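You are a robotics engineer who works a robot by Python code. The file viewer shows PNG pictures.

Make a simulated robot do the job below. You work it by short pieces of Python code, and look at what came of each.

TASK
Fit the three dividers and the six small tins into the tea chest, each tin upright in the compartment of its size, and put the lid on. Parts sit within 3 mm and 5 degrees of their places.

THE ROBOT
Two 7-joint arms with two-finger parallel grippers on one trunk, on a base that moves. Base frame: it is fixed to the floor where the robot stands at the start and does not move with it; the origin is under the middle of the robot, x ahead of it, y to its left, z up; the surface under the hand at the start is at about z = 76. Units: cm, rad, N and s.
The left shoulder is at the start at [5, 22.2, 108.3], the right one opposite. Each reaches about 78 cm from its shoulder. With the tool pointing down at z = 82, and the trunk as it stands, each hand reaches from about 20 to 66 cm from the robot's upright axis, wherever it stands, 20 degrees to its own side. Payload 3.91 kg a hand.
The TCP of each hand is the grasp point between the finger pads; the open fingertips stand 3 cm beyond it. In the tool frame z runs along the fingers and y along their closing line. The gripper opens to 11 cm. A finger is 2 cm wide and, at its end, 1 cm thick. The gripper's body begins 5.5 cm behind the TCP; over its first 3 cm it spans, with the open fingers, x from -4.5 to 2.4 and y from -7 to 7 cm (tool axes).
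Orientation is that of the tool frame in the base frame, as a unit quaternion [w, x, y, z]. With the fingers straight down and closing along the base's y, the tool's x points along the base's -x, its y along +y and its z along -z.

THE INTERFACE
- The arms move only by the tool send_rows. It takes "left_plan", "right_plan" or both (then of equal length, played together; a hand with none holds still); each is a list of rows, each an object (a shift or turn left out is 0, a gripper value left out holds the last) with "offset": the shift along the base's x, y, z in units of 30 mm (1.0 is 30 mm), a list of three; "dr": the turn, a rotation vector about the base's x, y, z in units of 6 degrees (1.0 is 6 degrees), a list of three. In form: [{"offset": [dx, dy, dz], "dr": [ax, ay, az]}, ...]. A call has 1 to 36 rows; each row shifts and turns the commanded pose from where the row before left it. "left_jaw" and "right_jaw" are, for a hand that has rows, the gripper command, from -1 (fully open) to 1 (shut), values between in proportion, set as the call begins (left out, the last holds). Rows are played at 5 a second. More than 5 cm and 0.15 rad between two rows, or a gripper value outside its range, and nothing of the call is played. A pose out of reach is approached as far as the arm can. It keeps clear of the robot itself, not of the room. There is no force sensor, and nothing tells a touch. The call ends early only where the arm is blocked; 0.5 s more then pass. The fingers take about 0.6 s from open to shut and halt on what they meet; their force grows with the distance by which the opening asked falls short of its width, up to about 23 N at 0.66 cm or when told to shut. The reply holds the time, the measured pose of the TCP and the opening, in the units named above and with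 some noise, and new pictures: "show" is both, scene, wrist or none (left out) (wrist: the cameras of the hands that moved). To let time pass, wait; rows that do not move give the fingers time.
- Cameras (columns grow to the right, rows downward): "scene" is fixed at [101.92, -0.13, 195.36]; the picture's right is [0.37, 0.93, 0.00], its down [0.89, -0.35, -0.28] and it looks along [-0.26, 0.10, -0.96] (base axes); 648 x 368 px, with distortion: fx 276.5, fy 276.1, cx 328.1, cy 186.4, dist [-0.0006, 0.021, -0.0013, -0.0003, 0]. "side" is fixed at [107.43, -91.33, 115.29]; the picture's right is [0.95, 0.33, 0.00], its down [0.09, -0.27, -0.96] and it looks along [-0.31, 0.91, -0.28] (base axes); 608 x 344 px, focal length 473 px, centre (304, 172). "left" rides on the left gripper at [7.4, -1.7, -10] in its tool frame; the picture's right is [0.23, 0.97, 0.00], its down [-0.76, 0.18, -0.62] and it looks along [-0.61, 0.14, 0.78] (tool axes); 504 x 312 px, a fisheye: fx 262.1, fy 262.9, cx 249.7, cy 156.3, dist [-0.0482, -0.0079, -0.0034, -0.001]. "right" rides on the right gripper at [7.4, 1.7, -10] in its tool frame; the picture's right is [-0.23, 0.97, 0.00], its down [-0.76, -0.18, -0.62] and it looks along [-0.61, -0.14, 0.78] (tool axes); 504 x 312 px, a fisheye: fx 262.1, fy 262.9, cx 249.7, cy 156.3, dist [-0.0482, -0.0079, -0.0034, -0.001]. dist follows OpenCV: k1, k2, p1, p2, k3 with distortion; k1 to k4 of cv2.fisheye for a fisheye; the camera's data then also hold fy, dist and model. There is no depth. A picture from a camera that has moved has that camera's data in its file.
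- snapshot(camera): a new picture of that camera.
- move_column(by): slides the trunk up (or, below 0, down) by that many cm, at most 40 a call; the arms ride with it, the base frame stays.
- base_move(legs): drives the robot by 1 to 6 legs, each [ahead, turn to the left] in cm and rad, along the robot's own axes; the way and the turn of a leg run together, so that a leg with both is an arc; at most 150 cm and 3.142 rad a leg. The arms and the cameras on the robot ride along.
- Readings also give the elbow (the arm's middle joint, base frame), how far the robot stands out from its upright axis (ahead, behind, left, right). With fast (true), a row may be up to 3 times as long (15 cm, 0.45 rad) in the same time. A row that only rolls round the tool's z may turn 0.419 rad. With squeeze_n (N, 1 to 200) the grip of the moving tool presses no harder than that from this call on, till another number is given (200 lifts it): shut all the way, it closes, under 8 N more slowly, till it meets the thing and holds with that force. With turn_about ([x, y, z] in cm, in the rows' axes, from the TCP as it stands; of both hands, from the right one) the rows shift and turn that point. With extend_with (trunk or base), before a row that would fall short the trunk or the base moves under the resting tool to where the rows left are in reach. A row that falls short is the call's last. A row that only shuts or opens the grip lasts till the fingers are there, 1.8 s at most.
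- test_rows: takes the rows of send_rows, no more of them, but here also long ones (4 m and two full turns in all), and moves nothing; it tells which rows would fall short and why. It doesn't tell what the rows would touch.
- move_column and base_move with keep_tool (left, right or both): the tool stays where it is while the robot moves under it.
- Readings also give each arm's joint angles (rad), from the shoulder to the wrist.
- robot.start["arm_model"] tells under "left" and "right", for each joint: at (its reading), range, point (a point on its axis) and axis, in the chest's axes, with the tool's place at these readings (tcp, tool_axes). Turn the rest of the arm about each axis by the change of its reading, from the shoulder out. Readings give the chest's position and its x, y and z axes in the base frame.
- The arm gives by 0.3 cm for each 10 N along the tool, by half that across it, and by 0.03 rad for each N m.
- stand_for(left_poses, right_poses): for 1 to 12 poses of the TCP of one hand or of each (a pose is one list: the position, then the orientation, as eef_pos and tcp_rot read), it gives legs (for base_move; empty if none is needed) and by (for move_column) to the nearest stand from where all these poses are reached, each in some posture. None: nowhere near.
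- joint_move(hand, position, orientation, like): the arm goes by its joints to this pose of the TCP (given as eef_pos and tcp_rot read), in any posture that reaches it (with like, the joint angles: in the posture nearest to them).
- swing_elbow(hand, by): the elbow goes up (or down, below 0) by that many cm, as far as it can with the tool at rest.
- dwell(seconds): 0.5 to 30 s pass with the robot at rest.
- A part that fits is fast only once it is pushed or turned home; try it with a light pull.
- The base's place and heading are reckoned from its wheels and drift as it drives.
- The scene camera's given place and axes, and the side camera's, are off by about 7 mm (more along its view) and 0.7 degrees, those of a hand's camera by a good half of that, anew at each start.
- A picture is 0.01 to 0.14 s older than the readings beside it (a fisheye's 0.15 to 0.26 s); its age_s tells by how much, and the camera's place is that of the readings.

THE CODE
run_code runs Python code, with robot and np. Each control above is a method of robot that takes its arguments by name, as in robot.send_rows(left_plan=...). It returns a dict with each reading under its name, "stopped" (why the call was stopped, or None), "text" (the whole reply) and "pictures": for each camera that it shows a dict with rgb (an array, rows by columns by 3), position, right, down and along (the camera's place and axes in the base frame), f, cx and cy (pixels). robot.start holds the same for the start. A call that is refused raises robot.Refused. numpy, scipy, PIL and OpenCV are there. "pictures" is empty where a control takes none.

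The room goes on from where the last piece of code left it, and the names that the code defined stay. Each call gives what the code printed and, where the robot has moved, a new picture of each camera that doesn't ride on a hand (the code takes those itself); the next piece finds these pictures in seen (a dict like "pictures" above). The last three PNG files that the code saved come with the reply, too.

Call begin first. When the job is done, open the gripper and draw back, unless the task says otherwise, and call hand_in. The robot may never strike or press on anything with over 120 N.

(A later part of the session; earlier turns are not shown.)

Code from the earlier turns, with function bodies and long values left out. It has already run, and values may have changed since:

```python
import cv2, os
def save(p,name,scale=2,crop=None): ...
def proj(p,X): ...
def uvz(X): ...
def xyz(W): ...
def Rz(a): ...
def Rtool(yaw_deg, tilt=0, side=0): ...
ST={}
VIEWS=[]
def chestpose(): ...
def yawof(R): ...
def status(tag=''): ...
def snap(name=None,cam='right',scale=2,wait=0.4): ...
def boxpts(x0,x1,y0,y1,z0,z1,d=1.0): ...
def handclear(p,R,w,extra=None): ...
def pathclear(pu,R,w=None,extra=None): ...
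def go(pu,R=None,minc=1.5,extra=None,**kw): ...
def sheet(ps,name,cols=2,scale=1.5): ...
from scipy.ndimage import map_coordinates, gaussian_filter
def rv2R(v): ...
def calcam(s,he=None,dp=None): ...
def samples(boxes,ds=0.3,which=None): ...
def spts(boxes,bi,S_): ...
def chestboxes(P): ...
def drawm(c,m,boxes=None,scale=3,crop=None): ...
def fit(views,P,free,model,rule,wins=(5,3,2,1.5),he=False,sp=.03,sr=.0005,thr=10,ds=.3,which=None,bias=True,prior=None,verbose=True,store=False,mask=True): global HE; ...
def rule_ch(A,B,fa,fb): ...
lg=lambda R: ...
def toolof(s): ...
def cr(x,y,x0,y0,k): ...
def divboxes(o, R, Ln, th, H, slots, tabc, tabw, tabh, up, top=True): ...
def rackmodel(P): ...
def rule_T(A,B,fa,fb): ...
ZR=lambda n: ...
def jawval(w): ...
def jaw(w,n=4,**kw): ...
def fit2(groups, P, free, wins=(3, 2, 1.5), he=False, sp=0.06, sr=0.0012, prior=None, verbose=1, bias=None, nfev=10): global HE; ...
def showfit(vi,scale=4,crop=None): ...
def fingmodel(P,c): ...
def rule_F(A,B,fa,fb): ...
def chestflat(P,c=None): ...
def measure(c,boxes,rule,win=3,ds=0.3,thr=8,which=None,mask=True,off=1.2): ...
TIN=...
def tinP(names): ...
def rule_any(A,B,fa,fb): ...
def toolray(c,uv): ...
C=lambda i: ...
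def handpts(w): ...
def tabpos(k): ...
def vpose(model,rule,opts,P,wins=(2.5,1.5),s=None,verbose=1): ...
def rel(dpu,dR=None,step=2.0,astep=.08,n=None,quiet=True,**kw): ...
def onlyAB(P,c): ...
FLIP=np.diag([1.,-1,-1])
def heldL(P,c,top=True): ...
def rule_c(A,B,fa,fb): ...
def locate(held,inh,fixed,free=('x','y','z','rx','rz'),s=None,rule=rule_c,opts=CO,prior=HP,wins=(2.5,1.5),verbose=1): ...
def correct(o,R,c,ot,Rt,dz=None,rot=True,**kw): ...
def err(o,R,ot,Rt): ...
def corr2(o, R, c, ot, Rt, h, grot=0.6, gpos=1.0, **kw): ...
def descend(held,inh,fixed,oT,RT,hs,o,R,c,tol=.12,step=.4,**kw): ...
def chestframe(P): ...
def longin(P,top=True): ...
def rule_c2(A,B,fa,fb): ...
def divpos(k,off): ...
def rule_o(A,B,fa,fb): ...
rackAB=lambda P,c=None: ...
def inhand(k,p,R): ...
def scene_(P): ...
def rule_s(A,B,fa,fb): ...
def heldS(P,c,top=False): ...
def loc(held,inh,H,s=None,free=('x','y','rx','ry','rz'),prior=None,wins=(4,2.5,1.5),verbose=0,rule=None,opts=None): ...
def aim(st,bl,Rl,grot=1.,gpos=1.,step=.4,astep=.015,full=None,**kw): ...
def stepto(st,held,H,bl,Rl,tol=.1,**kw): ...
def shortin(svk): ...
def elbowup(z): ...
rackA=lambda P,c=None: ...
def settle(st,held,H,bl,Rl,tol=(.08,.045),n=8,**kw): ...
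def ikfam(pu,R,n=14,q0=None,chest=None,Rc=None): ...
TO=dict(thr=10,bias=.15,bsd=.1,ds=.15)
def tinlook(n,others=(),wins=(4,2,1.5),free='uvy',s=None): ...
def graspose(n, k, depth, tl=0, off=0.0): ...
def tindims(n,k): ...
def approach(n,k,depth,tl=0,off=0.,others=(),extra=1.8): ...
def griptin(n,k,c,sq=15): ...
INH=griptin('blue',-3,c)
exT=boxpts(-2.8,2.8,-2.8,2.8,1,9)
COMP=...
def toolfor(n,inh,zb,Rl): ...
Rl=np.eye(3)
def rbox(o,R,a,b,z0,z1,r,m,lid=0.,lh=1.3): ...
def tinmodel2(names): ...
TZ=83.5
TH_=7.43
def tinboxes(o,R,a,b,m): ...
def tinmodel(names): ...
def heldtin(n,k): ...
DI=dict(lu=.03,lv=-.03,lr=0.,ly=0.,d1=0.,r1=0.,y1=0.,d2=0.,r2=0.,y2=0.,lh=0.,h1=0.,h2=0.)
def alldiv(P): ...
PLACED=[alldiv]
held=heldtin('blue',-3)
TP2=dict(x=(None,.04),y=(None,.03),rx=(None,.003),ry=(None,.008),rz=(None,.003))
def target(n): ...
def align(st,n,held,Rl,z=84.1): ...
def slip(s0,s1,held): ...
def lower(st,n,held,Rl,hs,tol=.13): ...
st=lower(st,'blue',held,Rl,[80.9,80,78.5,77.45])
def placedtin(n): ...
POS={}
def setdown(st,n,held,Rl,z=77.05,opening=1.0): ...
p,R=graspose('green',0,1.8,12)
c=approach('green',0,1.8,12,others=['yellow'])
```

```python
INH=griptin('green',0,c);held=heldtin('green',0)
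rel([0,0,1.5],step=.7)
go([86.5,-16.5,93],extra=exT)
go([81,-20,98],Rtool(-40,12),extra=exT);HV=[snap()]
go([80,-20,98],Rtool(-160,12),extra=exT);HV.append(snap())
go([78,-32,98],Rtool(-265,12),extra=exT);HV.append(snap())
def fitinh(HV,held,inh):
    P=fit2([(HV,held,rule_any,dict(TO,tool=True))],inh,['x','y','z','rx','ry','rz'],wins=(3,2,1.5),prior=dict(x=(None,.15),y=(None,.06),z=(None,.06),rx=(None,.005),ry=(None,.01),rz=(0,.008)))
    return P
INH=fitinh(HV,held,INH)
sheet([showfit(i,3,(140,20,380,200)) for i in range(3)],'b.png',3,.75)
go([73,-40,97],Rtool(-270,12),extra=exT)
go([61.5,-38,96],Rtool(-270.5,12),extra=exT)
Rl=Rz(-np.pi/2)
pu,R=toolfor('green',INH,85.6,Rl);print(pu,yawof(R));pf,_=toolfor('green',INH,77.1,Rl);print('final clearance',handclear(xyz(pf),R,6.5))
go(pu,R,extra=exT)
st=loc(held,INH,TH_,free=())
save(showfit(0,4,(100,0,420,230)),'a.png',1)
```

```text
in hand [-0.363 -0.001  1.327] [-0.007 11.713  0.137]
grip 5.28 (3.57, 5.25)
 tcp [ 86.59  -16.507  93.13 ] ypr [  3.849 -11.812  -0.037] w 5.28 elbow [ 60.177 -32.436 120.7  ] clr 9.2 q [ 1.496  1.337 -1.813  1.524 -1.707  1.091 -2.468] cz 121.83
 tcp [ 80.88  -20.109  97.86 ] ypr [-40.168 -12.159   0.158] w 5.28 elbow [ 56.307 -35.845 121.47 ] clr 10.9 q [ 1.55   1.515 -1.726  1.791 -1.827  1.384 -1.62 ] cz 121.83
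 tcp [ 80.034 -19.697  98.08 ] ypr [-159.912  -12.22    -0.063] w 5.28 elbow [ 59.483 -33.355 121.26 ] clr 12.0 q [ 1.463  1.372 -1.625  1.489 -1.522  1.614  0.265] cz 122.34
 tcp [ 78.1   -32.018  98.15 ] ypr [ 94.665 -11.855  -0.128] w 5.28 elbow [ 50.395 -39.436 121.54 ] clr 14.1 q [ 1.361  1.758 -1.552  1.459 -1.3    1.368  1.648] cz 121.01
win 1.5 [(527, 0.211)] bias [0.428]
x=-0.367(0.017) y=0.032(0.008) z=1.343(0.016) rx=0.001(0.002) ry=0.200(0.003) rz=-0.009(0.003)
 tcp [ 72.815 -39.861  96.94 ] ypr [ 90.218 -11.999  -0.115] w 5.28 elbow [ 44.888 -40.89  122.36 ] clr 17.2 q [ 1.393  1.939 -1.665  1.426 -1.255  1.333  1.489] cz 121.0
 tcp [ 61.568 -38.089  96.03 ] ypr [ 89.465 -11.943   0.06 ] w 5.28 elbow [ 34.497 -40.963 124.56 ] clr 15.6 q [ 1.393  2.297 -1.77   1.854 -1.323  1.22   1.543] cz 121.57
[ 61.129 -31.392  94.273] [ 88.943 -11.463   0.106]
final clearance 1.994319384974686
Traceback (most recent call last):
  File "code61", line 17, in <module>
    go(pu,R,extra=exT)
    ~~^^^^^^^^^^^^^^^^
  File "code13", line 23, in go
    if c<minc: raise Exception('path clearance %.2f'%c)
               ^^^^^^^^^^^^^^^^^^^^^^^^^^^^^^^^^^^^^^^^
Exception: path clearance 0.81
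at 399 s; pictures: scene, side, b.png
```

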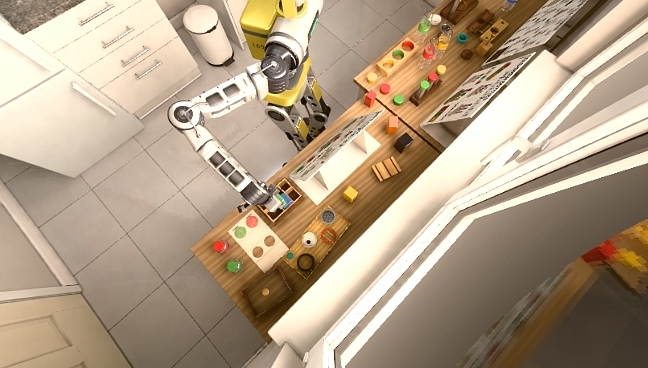

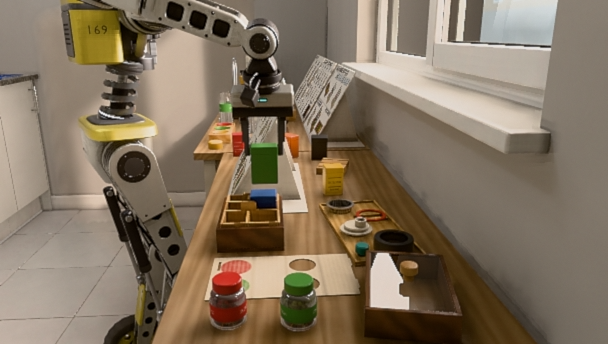

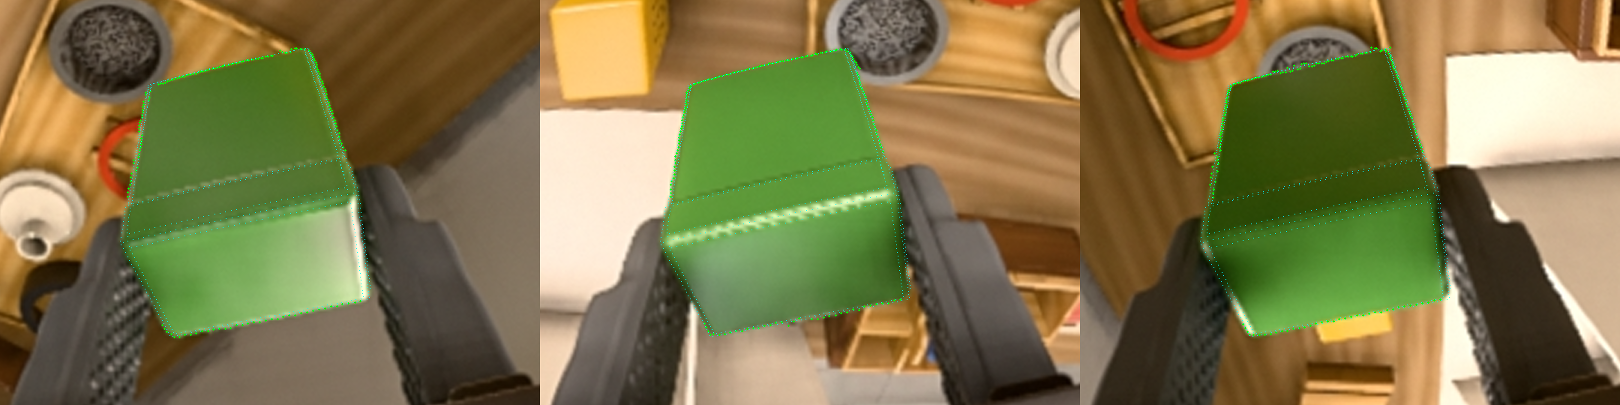

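```python
def expts(n,k,inh):
    dx,dy=tindims(n,k);return boxpts(-dx/2,dx/2,-dy/2,dy/2,-TH_,0)@(rv2R([inh['rx'],inh['ry'],inh['rz']])@FLIP).T+np.array([inh['x'],inh['y'],inh['z']])
INH['rz']=-.004
ex=expts('green',0,INH);pu,R=toolfor('green',INH,85.6,Rl);print(pathclear(pu,R,extra=ex))
go(pu,R,extra=ex)
st=loc(held,INH,TH_,free=())
a=showfit(0,3,(100,0,420,230))
x,y=target('green');aim(st,[x,y,85.1],Rl,grot=.9,step=.6);st=loc(held,INH,TH_,free=())
st=settle(st,held,TH_,[x,y,85.1],Rl,tol=(.07,.07),free=())
sheet([a,showfit(0,3,(100,0,420,230))],'a.png',1,1)
```

```text
2.7569743846940127
 tcp [ 61.063 -31.403  94.14 ] ypr [ 88.945 -11.778   0.146] w 5.28 elbow [ 35.296 -41.409 124.16 ] clr 10.1 q [ 1.367  2.267 -1.806  2.068 -1.422  1.112  1.796] cz 121.3
bottom [ 2.361  5.948 85.677] ypr [-90.185   0.425  -0.1  ] | chest 58.68 -36.54 -0.48 | inh [-0.367  0.032  1.343] [ 0.055 11.463 -0.229] n 535 tz 94.35
bottom [ 2.383  5.857 85.115] ypr [-90.012  -0.346  -0.053] | chest 58.66 -36.63 -0.82 | inh [-0.367  0.032  1.343] [ 0.055 11.463 -0.229] n 461 tz 93.79
at 402 s; pictures: scene, side, a.png
```

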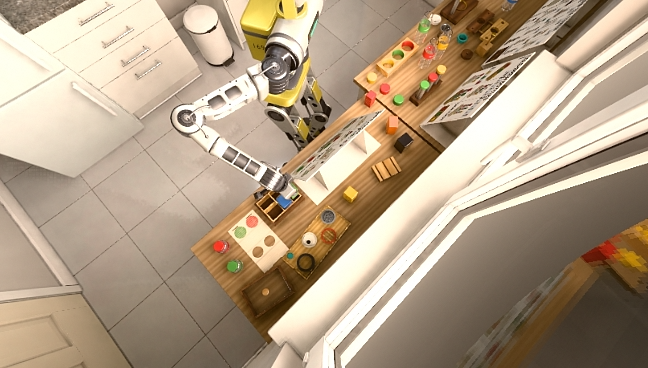

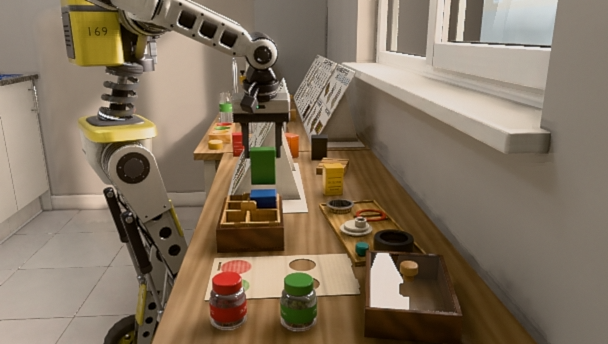

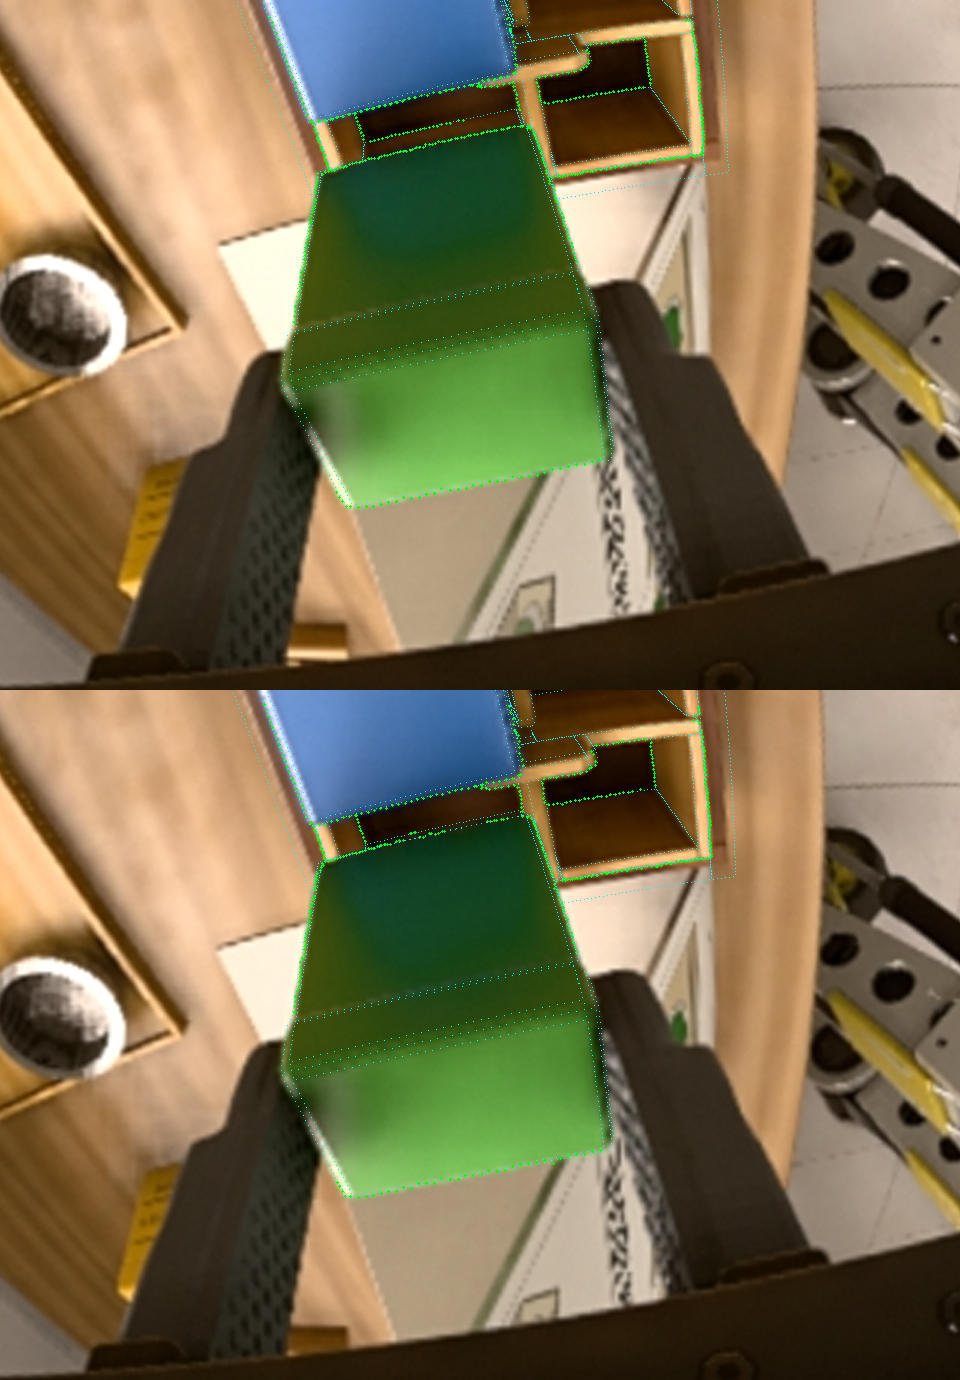

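```python
st=lower(st,'green',held,Rl,[84.0])
st=settle(st,held,TH_,[x,y,84.0],Rl,tol=(.08,.08),free=())
st=lower(st,'green',held,Rl,[83.25,82.2])
st=settle(st,held,TH_,[x,y,82.2],Rl,tol=(.08,.08),free=())
st=lower(st,'green',held,Rl,[81.45,80.8,80,78.6,77.45])
status();save(showfit(0,4,(100,0,420,230)),'a.png',1)
```

```text
bottom [ 2.445  5.826 84.056] ypr [-89.953  -0.318  -0.114] | chest 58.63 -36.54 -0.75 | inh [-0.367  0.032  1.343] [ 0.055 11.463 -0.229] n 436 tz 92.73
    slip [0.814 0.   ]
bottom [ 2.37   5.762 84.026] ypr [-89.938  -0.372  -0.137] | chest 58.56 -36.56 -0.74 | inh [-0.367  0.032  1.343] [ 0.055 11.463 -0.229] n 440 tz 92.70
bottom [ 2.308  5.829 83.997] ypr [-89.974  -0.298  -0.122] | chest 58.62 -36.53 -0.78 | inh [-0.367  0.032  1.343] [ 0.055 11.463 -0.229] n 430 tz 92.67
bottom [ 2.371  5.886 83.217] ypr [-89.989  -0.339  -0.051] | chest 58.65 -36.61 -0.64 | inh [-0.367  0.032  1.343] [ 0.055 11.463 -0.229] n 418 tz 91.89
    slip [0.816 0.   ]
bottom [ 2.306  5.802 82.304] ypr [-90.151  -0.392  -0.005] | chest 58.71 -36.58 -0.40 | inh [-0.367  0.032  1.343] [ 0.055 11.463 -0.229] n 417 tz 90.98
    slip [0.416 0.25 ]
bottom [ 2.344  5.826 81.461] ypr [-90.159  -0.307  -0.058] | chest 58.62 -36.55 -0.45 | inh [-0.367  0.032  1.343] [ 0.055 11.463 -0.229] n 427 tz 90.14
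    slip [0.487 3.   ]
bottom [ 2.405  5.899 80.764] ypr [-90.152   0.054   0.321] | chest 58.69 -36.49 -0.60 | inh [-0.367  0.032  1.343] [ 0.055 11.463 -0.229] n 390 tz 89.44
    slip [-0.092  0.   ]
bottom [ 2.39   5.867 80.044] ypr [-90.167   0.054   0.29 ] | chest 58.70 -36.55 -0.53 | inh [-0.367  0.032  1.343] [ 0.055 11.463 -0.229] n 417 tz 88.72
    slip [0.06 0.  ]
bottom [ 2.373  5.897 78.555] ypr [-89.698  -0.021   0.172] | chest 58.72 -36.53 -0.49 | inh [-0.367  0.032  1.343] [ 0.055 11.463 -0.229] n 375 tz 87.23
    slip [0.058 0.   ]
bottom [ 2.347  5.919 77.392] ypr [-89.699   0.029   0.255] | chest 58.64 -36.57 -0.63 | inh [-0.367  0.032  1.343] [ 0.055 11.463 -0.229] n 331 tz 86.07
    slip [ 0.251 -0.5  ]
 tcp [ 61.041 -31.328  85.96 ] ypr [ 89.549 -11.648  -0.14 ] w 5.28 elbow [ 39.446 -41.545 122.53 ] clr 6.1 q [ 1.431  2.112 -2.14   1.939 -1.527  0.843  1.794] cz 121.82
at 417 s; pictures: scene, side, a.png
```

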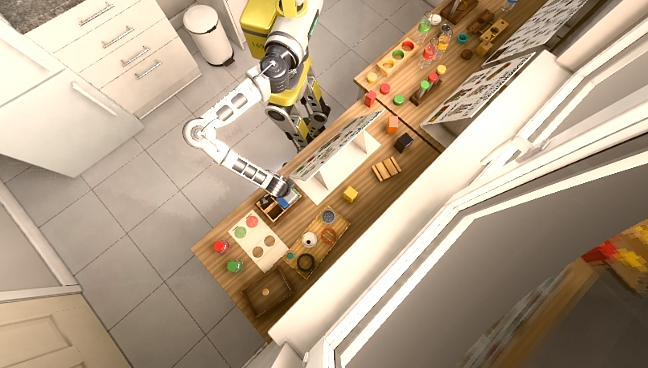

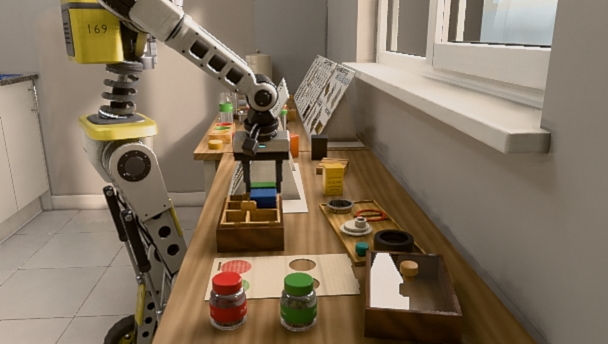

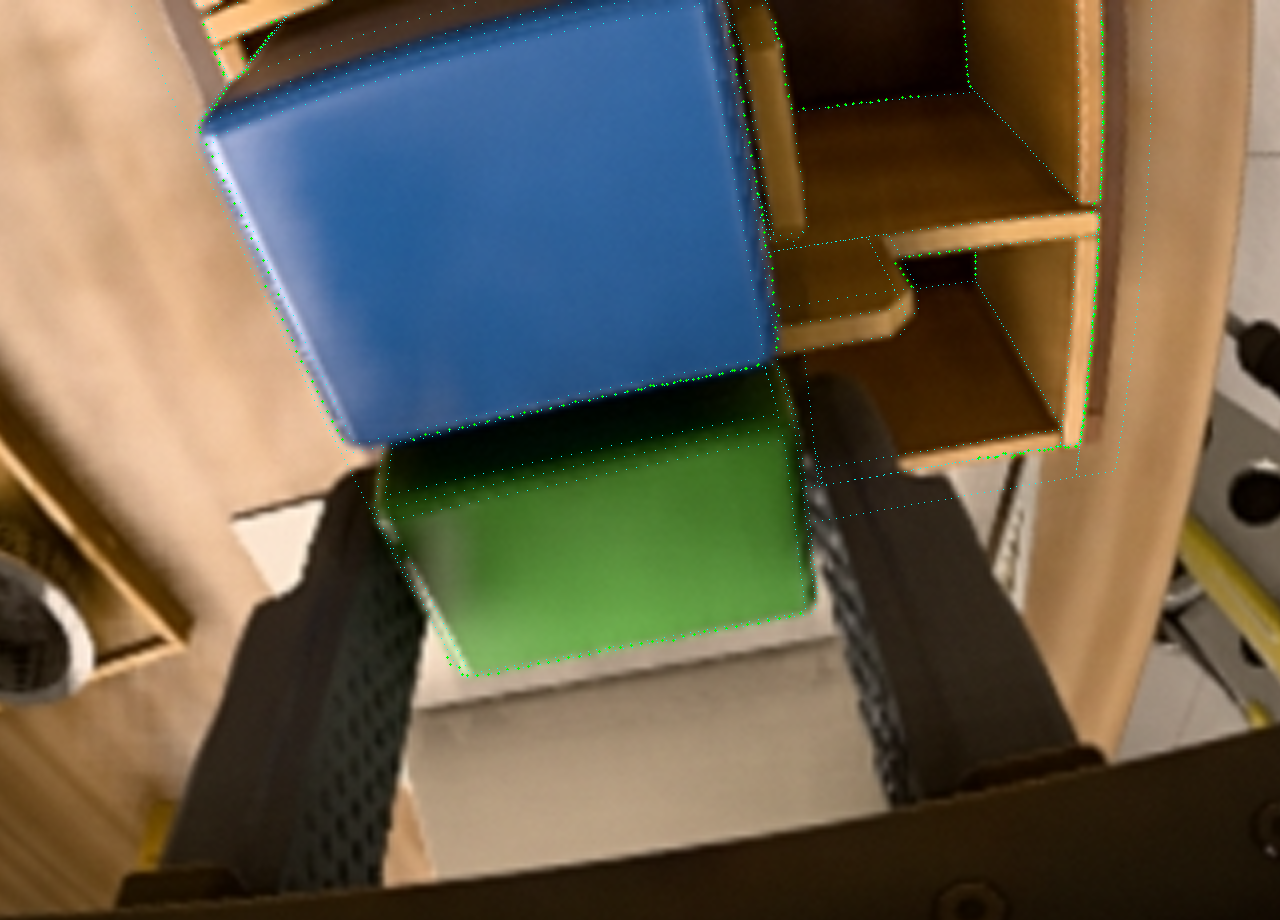

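```python
setdown(st,'green',held,Rl)
go([61.5,-38,96],Rtool(-270,12));s=snap('b.png')
jaw(7.2)
go([76,-40,98],Rtool(-260,5));go([81,-18,97],Rtool(-255,5));go([81,6,97],Rtool(-260,8));elbowup(125)
go([79,17,96],Rtool(-270,10));s1=snap()
p,R=graspose('black',-3,1.9,10);print(uvz(p),yawof(R))
go(uvz(p)+[0,0,8],R);elbowup(124)
c=tinlook('black',wins=(6,4,2,1.5))
sheet([s1['rgb'],VIEWS[-1]['rgb']],'c.png',2,1.5)
save(showfit(0,3,(80,0,440,230)),'a.png',1)
```

```text
bottom [ 2.336  5.914 77.109] ypr [-89.696   0.077   0.298] | chest 58.68 -36.55 -0.43 | inh [-0.367  0.032  1.343] [ 0.055 11.463 -0.229] n 292 tz 85.78
 tcp [ 60.945 -31.374  92.63 ] ypr [ 89.566 -11.616  -0.301] w 6.26 elbow [ 36.051 -41.377 124.   ] clr 8.9 q [ 1.398  2.243 -1.89   2.051 -1.471  1.061  1.794] cz 121.7
 tcp [ 61.575 -38.049  96.1  ] ypr [ 89.542 -12.235   0.243] w 6.26 elbow [ 34.076 -41.205 123.93 ] clr 15.7 q [ 1.41   2.299 -1.761  1.85  -1.33   1.244  1.545] cz 121.29
 tcp [ 76.064 -39.911  97.9  ] ypr [99.723 -4.767  0.101] w 7.28 elbow [ 48.008 -39.935 122.69 ] clr 16.8 q [ 1.349  1.831 -1.58   1.363 -1.384  1.381  1.405] cz 121.3
 tcp [ 80.799 -18.089  96.93 ] ypr [104.845  -5.081   0.294] w 7.28 elbow [ 57.651 -34.936 120.26 ] clr 10.5 q [ 1.309  1.466 -1.461  1.609 -1.518  1.395  1.941] cz 121.3
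 tcp [81.115  6.112 97.23 ] ypr [100.185  -7.795   0.012] w 7.28 elbow [ 66.909 -20.816 118.6  ] clr 10.8 q [ 1.442  0.888 -1.555  1.497 -1.564  1.37   2.491] cz 121.28
swing tcp [81.136  6.136 97.22 ] ypr [100.45   -7.849  -0.108] w 7.28 elbow [ 67.409 -20.194 125.13 ] clr 13.9 q [ 1.784  0.833 -2.073  1.497 -1.304  1.134  2.456] cz 121.26
 tcp [78.862 16.982 95.74 ] ypr [ 89.617 -10.31   -0.204] w 7.28 elbow [ 68.488 -11.918 124.2  ] clr 11.5 q [ 1.71   0.557 -2.03   1.381 -1.312  1.049  2.813] cz 121.26
[78.553 21.581 84.554] [ 84.843 -10.      0.   ]
 tcp [78.53  21.609 92.6  ] ypr [84.85  -9.828  0.303] w 7.28 elbow [ 68.369  -6.85  121.94 ] clr 9.1 q [ 1.62   0.386 -2.025  1.197 -1.307  1.021  2.896] cz 121.27
swing tcp [78.553 21.587 92.59 ] ypr [84.95  -9.741  0.228] w 7.28 elbow [ 67.97   -5.085 124.2  ] clr 9.2 q [ 1.71   0.335 -2.21   1.197 -1.134  0.922  2.852] cz 121.32
black 78.38 22.40 -6.4 tool [78.633 21.594 92.832] [84.892 -9.953  0.306] n 186
at 437 s; pictures: scene, side, b.png, c.png, a.png
```

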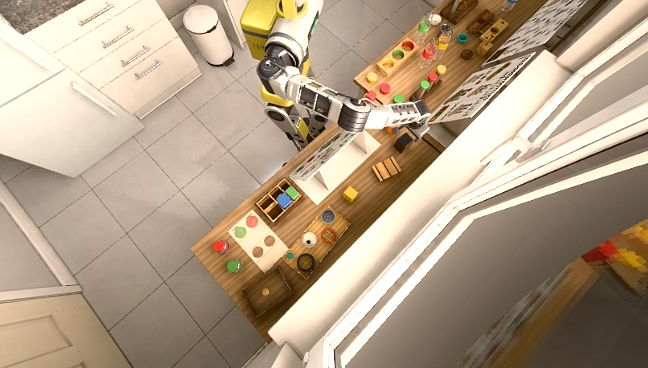

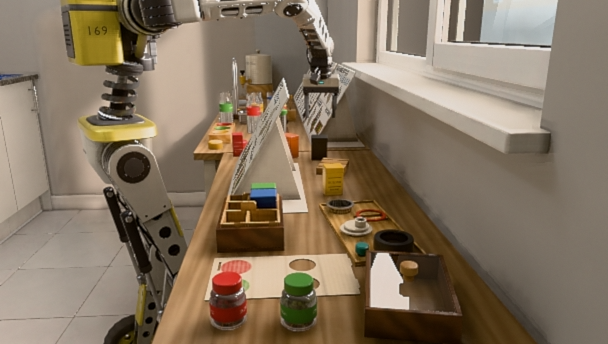

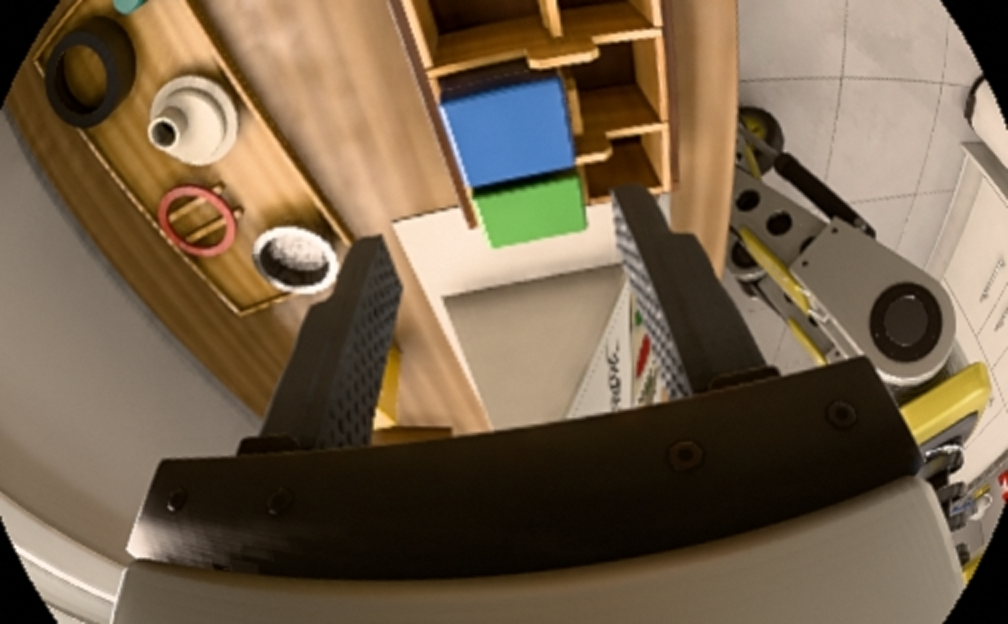

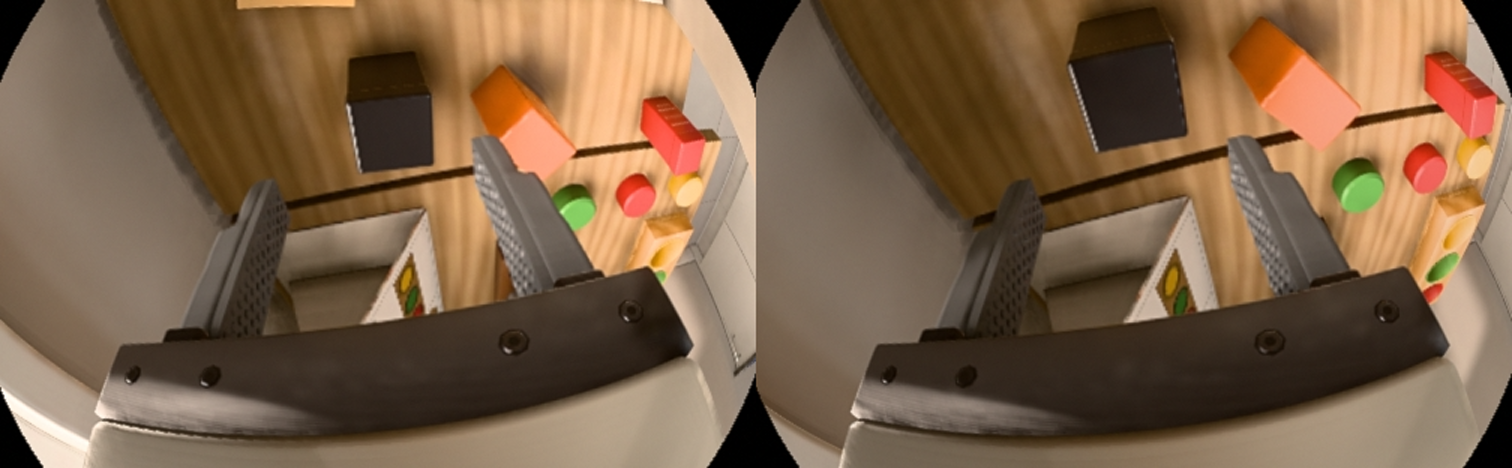

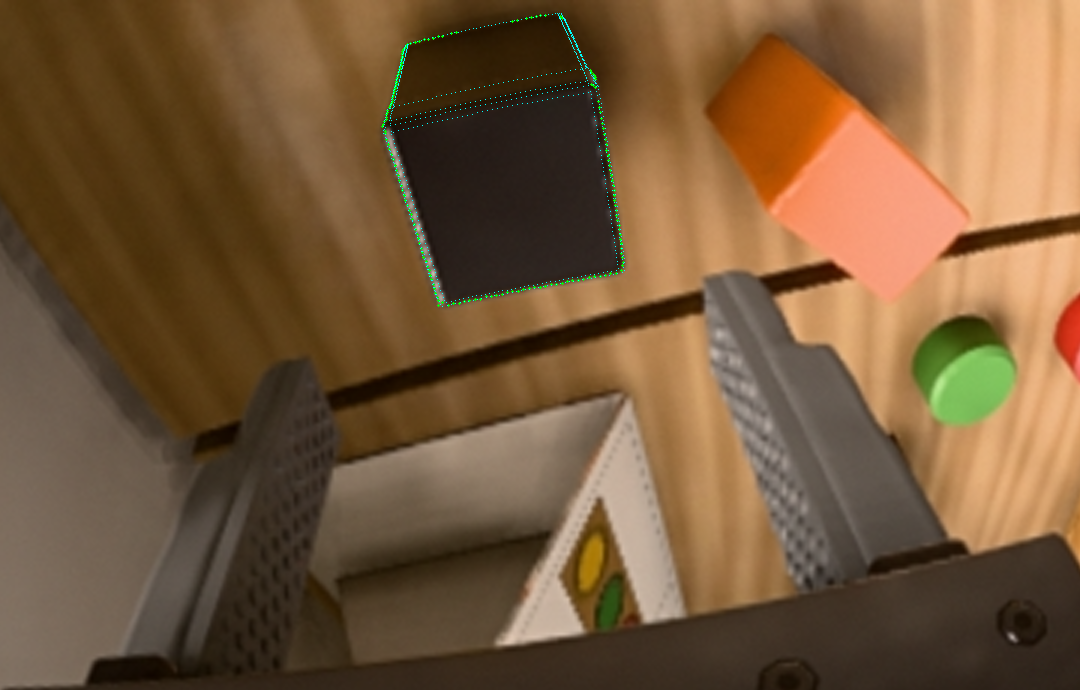

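```python
P=tinP(['black','orange','red']);P.update(tz=TZ,t0=TZ-TH_)
P=fit2([([VIEWS[i] for i in(27,28,18,-2,-1)],tinmodel(['black','orange','red']),rule_any,TO)],P,[n+'_'+k for n in('black','orange','red') for k in 'uvy'],wins=(5,3,1.5))
for n in('black','orange','red'): TIN[n].update({k:P[n+'_'+k] for k in 'uvy'})
sheet([showfit(i,3,(50,0,490,230)) for i in (1,4)],'b.png',1,1)
c=approach('black',-3,1.9,10,others=['orange'])
save(showfit(0,3,(80,0,440,230)),'a.png',1)
```

```text
win 1.5 [(3324, 0.165)] bias [0.177]
black_u=78.434(0.029) black_v=22.326(0.030) black_y=-0.110(0.002) orange_u=68.617(0.031) orange_v=25.411(0.031) orange_y=0.721(0.002) red_u=51.654(0.040) red_v=28.695(0.036) red_y=0.092(0.006)
black 78.44 22.34 -6.4 tool [78.703 21.559 92.793] [84.875 -9.899  0.294] n 461
black 78.43 22.37 -5.1 tool [78.345 21.89  87.672] [83.662 -9.942 -0.227] n 413
 tcp [78.243 21.952 87.62 ] ypr [83.582 -9.983 -0.187] w 7.08 elbow [ 67.569  -3.875 121.14 ] clr 5.8 q [ 1.606  0.29  -2.234  1.129 -1.169  0.838  2.876] cz 121.32
black 78.46 22.32 -5.9 tool [78.373 21.848 84.606] [84.115 -9.841 -0.079] n 372
 tcp [78.301 21.861 84.52 ] ypr [83.991 -9.916 -0.13 ] w 7.08 elbow [ 67.781  -3.487 119.07 ] clr 4.2 q [ 1.529  0.264 -2.234  1.056 -1.175  0.806  2.838] cz 121.32
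grasp error in tool axes [-0.048  0.039 -0.044] [ 0.073  0.159 -0.033]
at 442 s; pictures: scene, side, b.png, a.png
```

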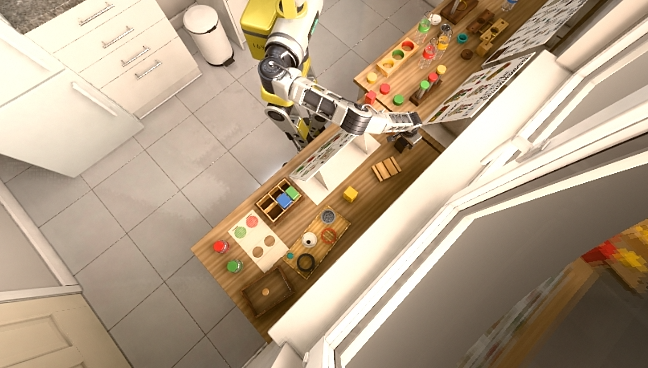

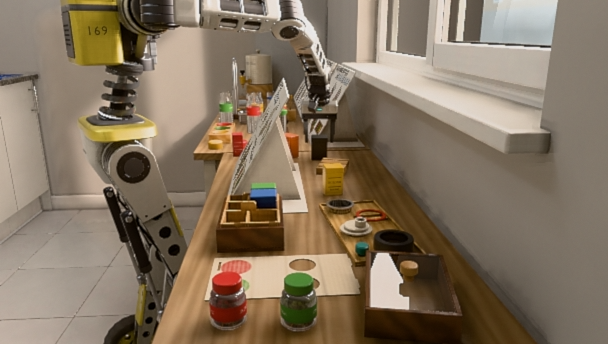

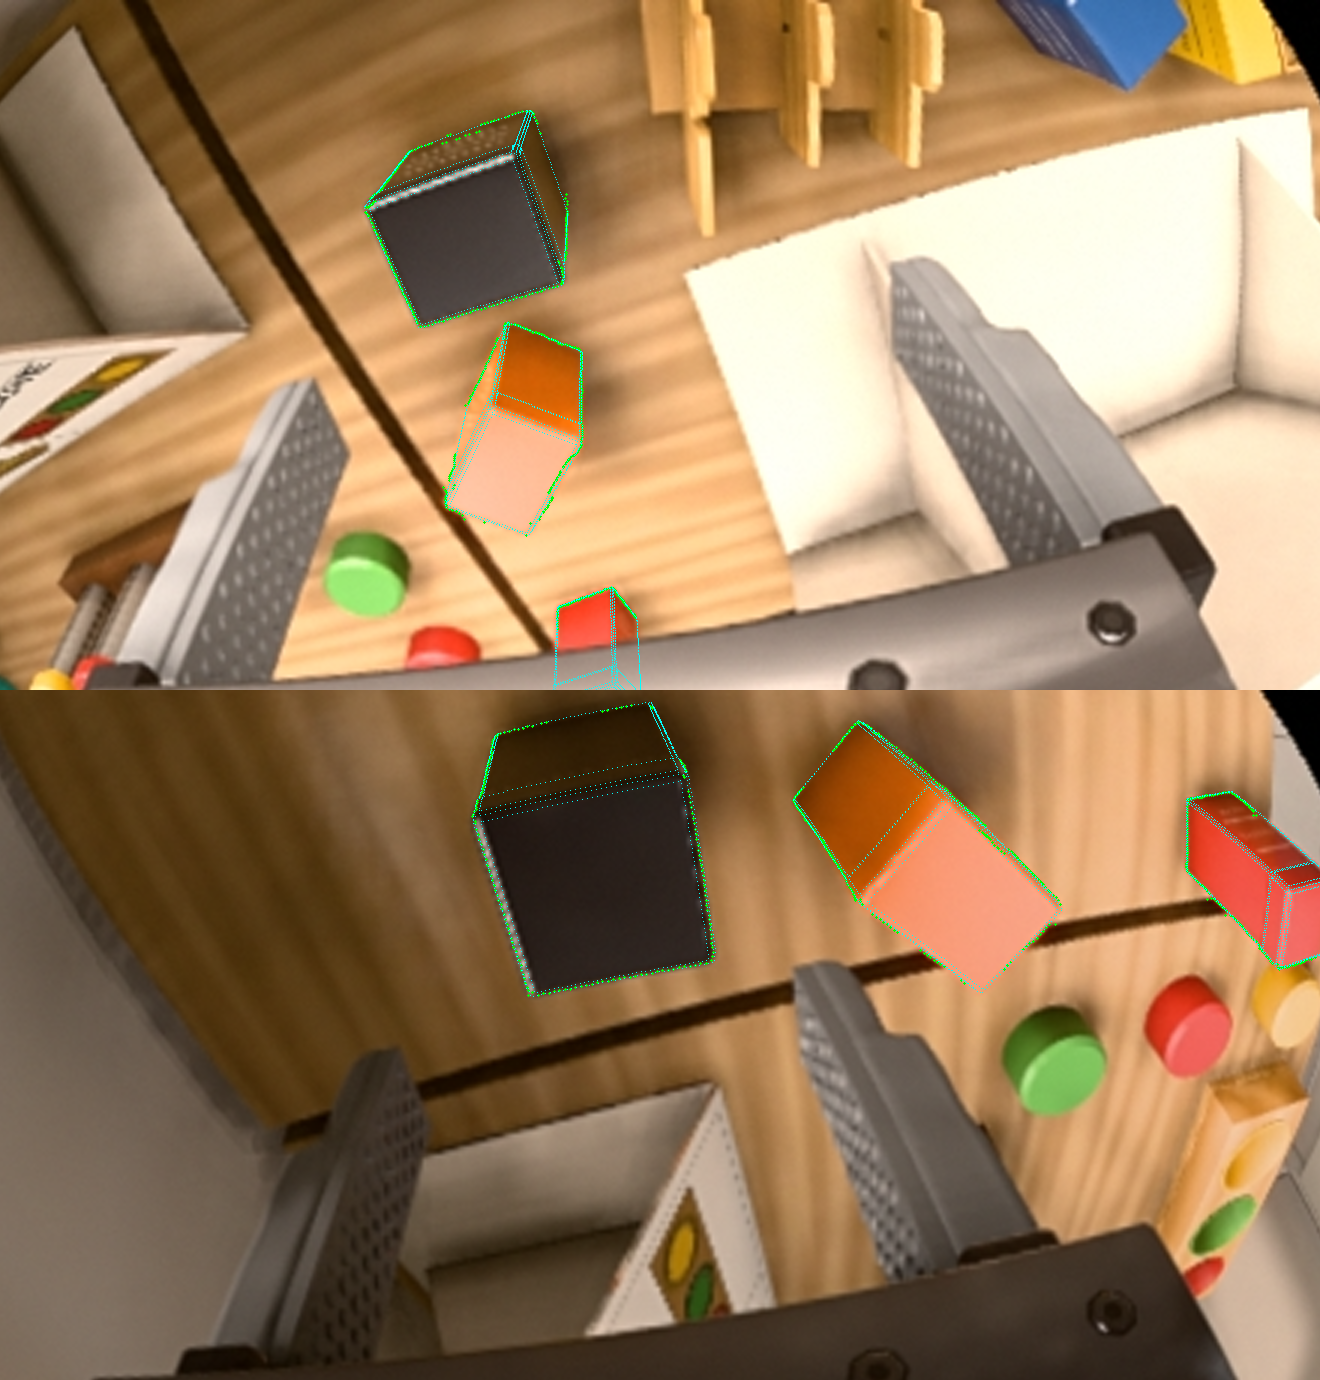

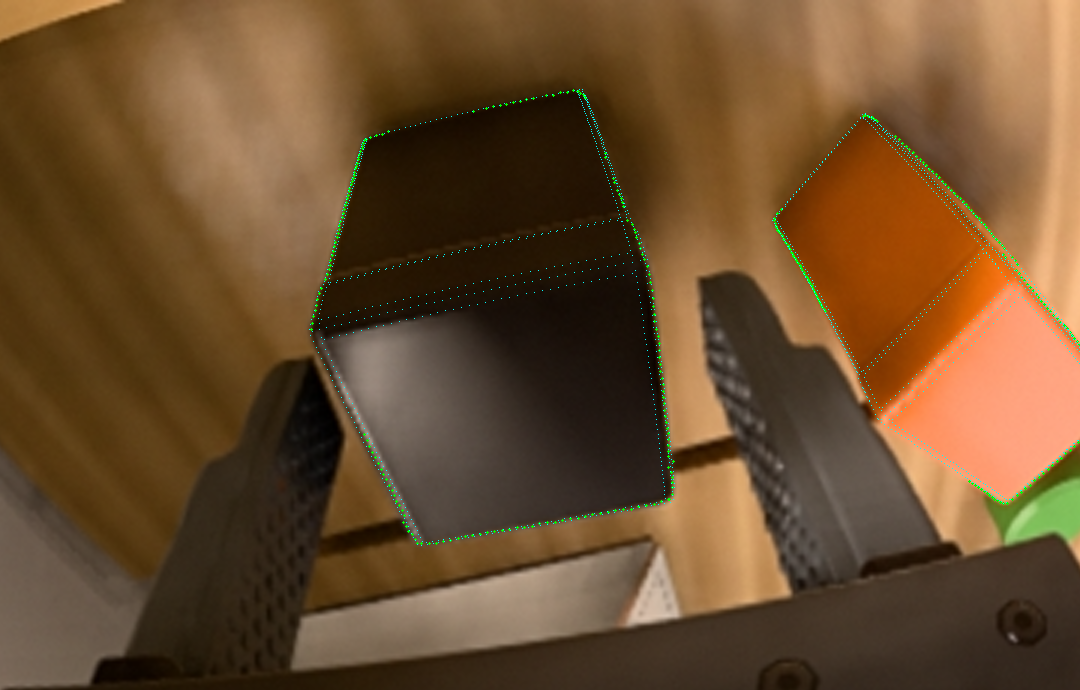

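```python
INH=griptin('black',-3,c);held=heldtin('black',-3);ex=expts('black',-3,INH)
rel([0,0,1.5],step=.7)
go([78.5,21.5,96],extra=ex)
go([80,4,98],Rtool(-255,10),extra=ex)
go([80,-18,98],Rtool(-200,10),extra=ex);HV=[snap()]
go([78,-32,98],Rtool(-250,10),extra=ex);HV.append(snap())
go([72,-41,97],Rtool(-270,10),extra=ex);HV.append(snap())
INH=fitinh(HV,held,INH)
sheet([showfit(i,3,(140,20,380,200)) for i in range(3)],'b.png',3,.75)
pu,R=toolfor('black',INH,85.8,Rl);print(pu,yawof(R))
go(pu,R,extra=ex)
st=loc(held,INH,TH_,free=())
x,y=target('black');aim(st,[x,y,85.1],Rl,grot=.9,step=.6);st=loc(held,INH,TH_,free=())
st=settle(st,held,TH_,[x,y,85.1],Rl,tol=(.08,.08),free=())
save(showfit(0,4,(100,0,420,230)),'a.png',1)
```

```text
in hand [-0.285 -0.037  1.172] [-0.076  9.841  0.027]
grip 5.25 (5.73, 5.25)
 tcp [78.481 21.597 95.97 ] ypr [83.991 -9.916 -0.13 ] w 5.25 elbow [ 67.828  -6.19  126.14 ] clr 11.4 q [ 1.782  0.36  -2.192  1.253 -1.136  0.965  2.896] cz 121.31
 tcp [80.004  3.858 97.92 ] ypr [105.218 -10.162   0.041] w 5.25 elbow [ 66.366 -22.14  126.5  ] clr 14.3 q [ 1.885  0.906 -2.185  1.587 -1.234  1.086  2.332] cz 121.51
 tcp [ 80.062 -17.801  98.14 ] ypr [159.937 -10.217   0.153] w 5.25 elbow [ 59.13 -33.54 122.69] clr 12.5 q [ 1.89   1.384 -2.094  1.525 -1.356  1.468  0.944] cz 121.19
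 tcp [ 77.943 -32.08   97.87 ] ypr [110.088  -9.639  -0.361] w 5.25 elbow [ 50.173 -38.968 119.38 ] clr 13.2 q [ 1.892  1.749 -1.972  1.447 -1.449  1.496  1.415] cz 121.19
 tcp [ 72.097 -40.934  97.22 ] ypr [ 89.995 -10.154   0.209] w 5.25 elbow [ 43.234 -40.782 116.43 ] clr 17.0 q [ 1.979  2.018 -1.929  1.429 -1.567  1.574  1.515] cz 121.51
win 1.5 [(524, 0.149)] bias [0.171]
x=-0.331(0.014) y=0.017(0.006) z=1.144(0.018) rx=-0.001(0.001) ry=0.174(0.002) rz=0.005(0.002)
[ 60.996 -41.836  94.299] [89.806 -9.975 -0.078]
 tcp [ 60.992 -41.797  94.21 ] ypr [89.74  -9.898  0.201] w 5.25 elbow [ 32.271 -40.29  114.36 ] clr 17.5 q [ 1.883  2.384 -1.869  1.738 -1.634  1.55   1.463] cz 121.41
bottom [ 2.227 -4.702 85.783] ypr [-89.992   0.061  -0.164] | chest 58.77 -36.56 -0.51 | inh [-0.331  0.017  1.144] [-0.051  9.975  0.301] n 590 tz 94.28
bottom [ 2.427 -4.746 85.14 ] ypr [-90.124  -0.296   0.285] | chest 58.77 -36.52 -0.45 | inh [-0.331  0.017  1.144] [-0.051  9.975  0.301] n 590 tz 93.64
bottom [ 2.419 -4.755 85.103] ypr [-90.125  -0.297   0.286] | chest 58.77 -36.51 -0.45 | inh [-0.331  0.017  1.144] [-0.051  9.975  0.301] n 591 tz 93.60
bottom [ 2.364 -4.678 85.057] ypr [-90.132  -0.286   0.213] | chest 58.68 -36.54 -0.52 | inh [-0.331  0.017  1.144] [-0.051  9.975  0.301] n 585 tz 93.56
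at 461 s; pictures: scene, side, b.png, a.png
```

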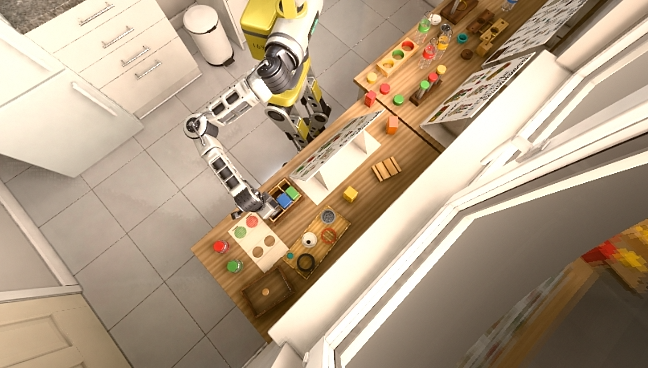

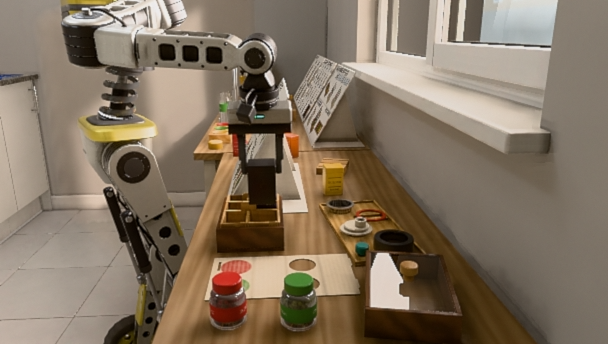

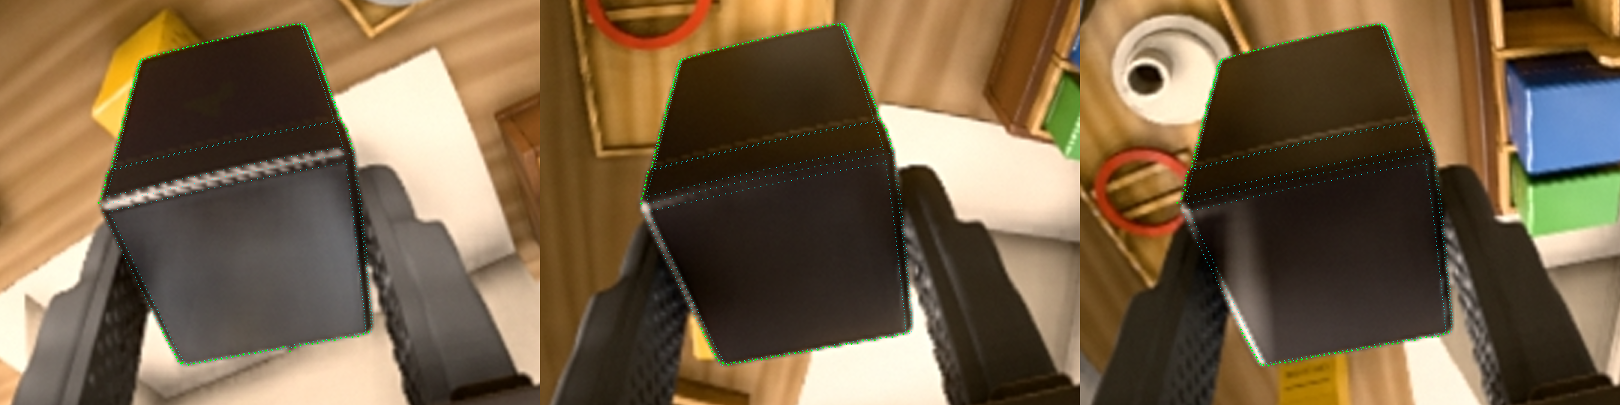

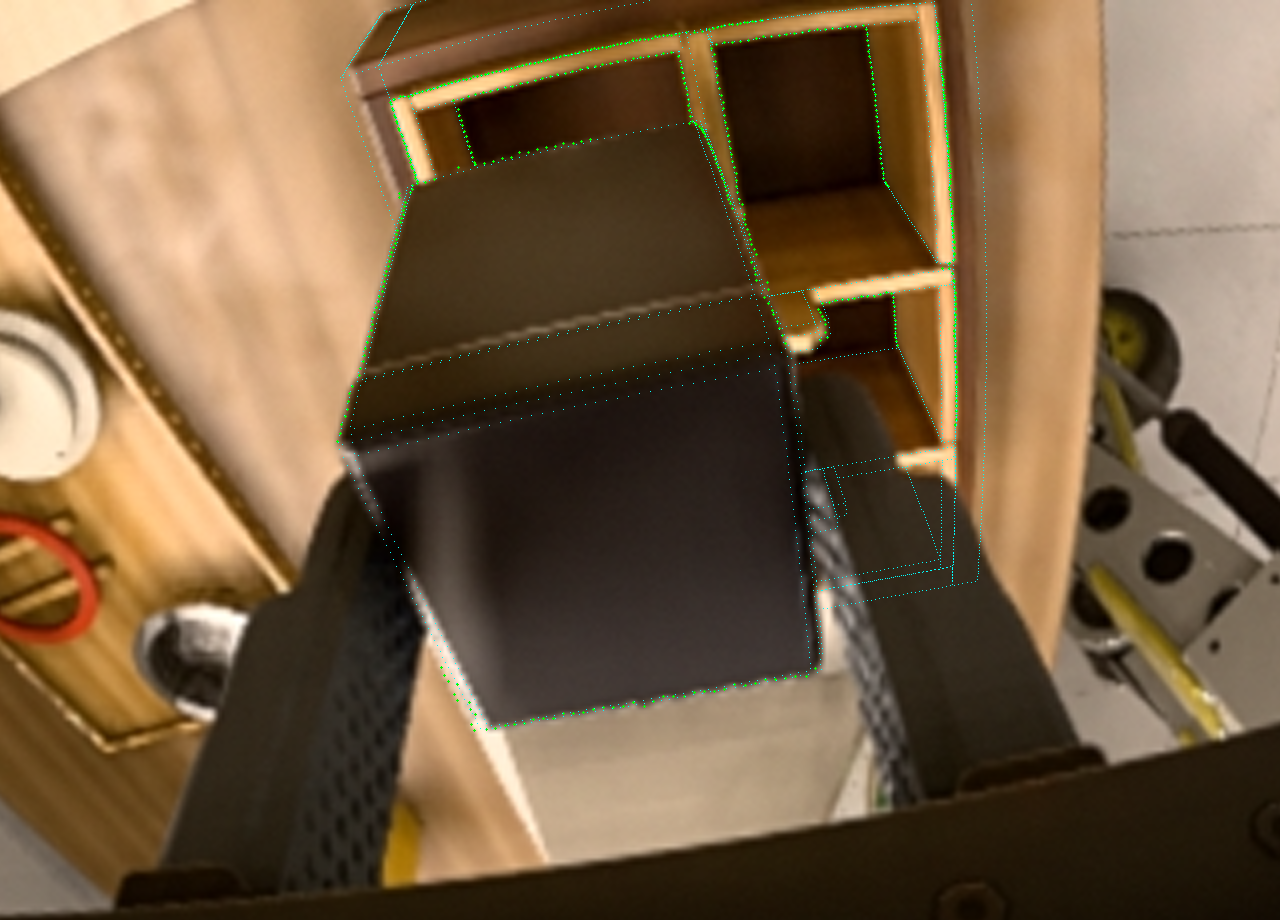

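```python
def insert(st,n,held,Rl,last=77.45):
    x,y=target(n)
    st=lower(st,n,held,Rl,[84.0])
    st=settle(st,held,TH_,[x,y,84.0],Rl,tol=(.08,.08),free=())
    st=lower(st,n,held,Rl,[83.25,82.2])
    st=settle(st,held,TH_,[x,y,82.2],Rl,tol=(.08,.08),free=())
    st=lower(st,n,held,Rl,[81.45,80.8,80,78.6,last]);status();return st
def slip(s0,s1,held): return (0.,0.)
st=insert(st,'black',held,Rl)
save(showfit(0,4,(100,0,420,230)),'a.png',1)
```

```text
bottom [ 2.265 -4.775 83.961] ypr [-90.066  -0.351   0.103] | chest 58.68 -36.58 -0.54 | inh [-0.331  0.017  1.144] [-0.051  9.975  0.301] n 628 tz 92.46
    slip [0. 0.]
bottom [ 2.33  -4.728 83.262] ypr [-90.156  -0.258   0.17 ] | chest 58.76 -36.53 -0.47 | inh [-0.331  0.017  1.144] [-0.051  9.975  0.301] n 643 tz 91.76
    slip [0. 0.]
bottom [ 2.356 -4.709 82.257] ypr [-90.113   0.247   0.115] | chest 58.63 -36.65 -0.40 | inh [-0.331  0.017  1.144] [-0.051  9.975  0.301] n 648 tz 90.75
    slip [0. 0.]
bottom [ 2.348 -4.744 81.445] ypr [-90.16    0.285   0.166] | chest 58.69 -36.60 -0.46 | inh [-0.331  0.017  1.144] [-0.051  9.975  0.301] n 661 tz 89.94
    slip [0. 0.]
bottom [ 2.378 -4.696 80.83 ] ypr [-90.129   0.19    0.146] | chest 58.80 -36.64 -0.40 | inh [-0.331  0.017  1.144] [-0.051  9.975  0.301] n 654 tz 89.33
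    slip [0. 0.]
bottom [ 2.319 -4.699 79.979] ypr [-90.115   0.242   0.174] | chest 58.70 -36.58 -0.47 | inh [-0.331  0.017  1.144] [-0.051  9.975  0.301] n 606 tz 88.48
    slip [0. 0.]
bottom [ 2.35  -4.672 78.567] ypr [-90.101   0.284   0.183] | chest 58.73 -36.64 -0.45 | inh [-0.331  0.017  1.144] [-0.051  9.975  0.301] n 555 tz 87.06
    slip [0. 0.]
bottom [ 2.334 -4.649 77.428] ypr [-89.951   0.045   0.167] | chest 58.71 -36.67 -0.72 | inh [-0.331  0.017  1.144] [-0.051  9.975  0.301] n 485 tz 85.93
    slip [0. 0.]
 tcp [ 60.908 -41.891  85.84 ] ypr [ 89.789 -10.116  -0.346] w 5.25 elbow [ 33.532 -39.17  111.98 ] clr 15.2 q [ 1.988  2.374 -2.136  1.618 -1.709  1.353  1.401] cz 121.27
at 474 s; pictures: scene, side, a.png
```

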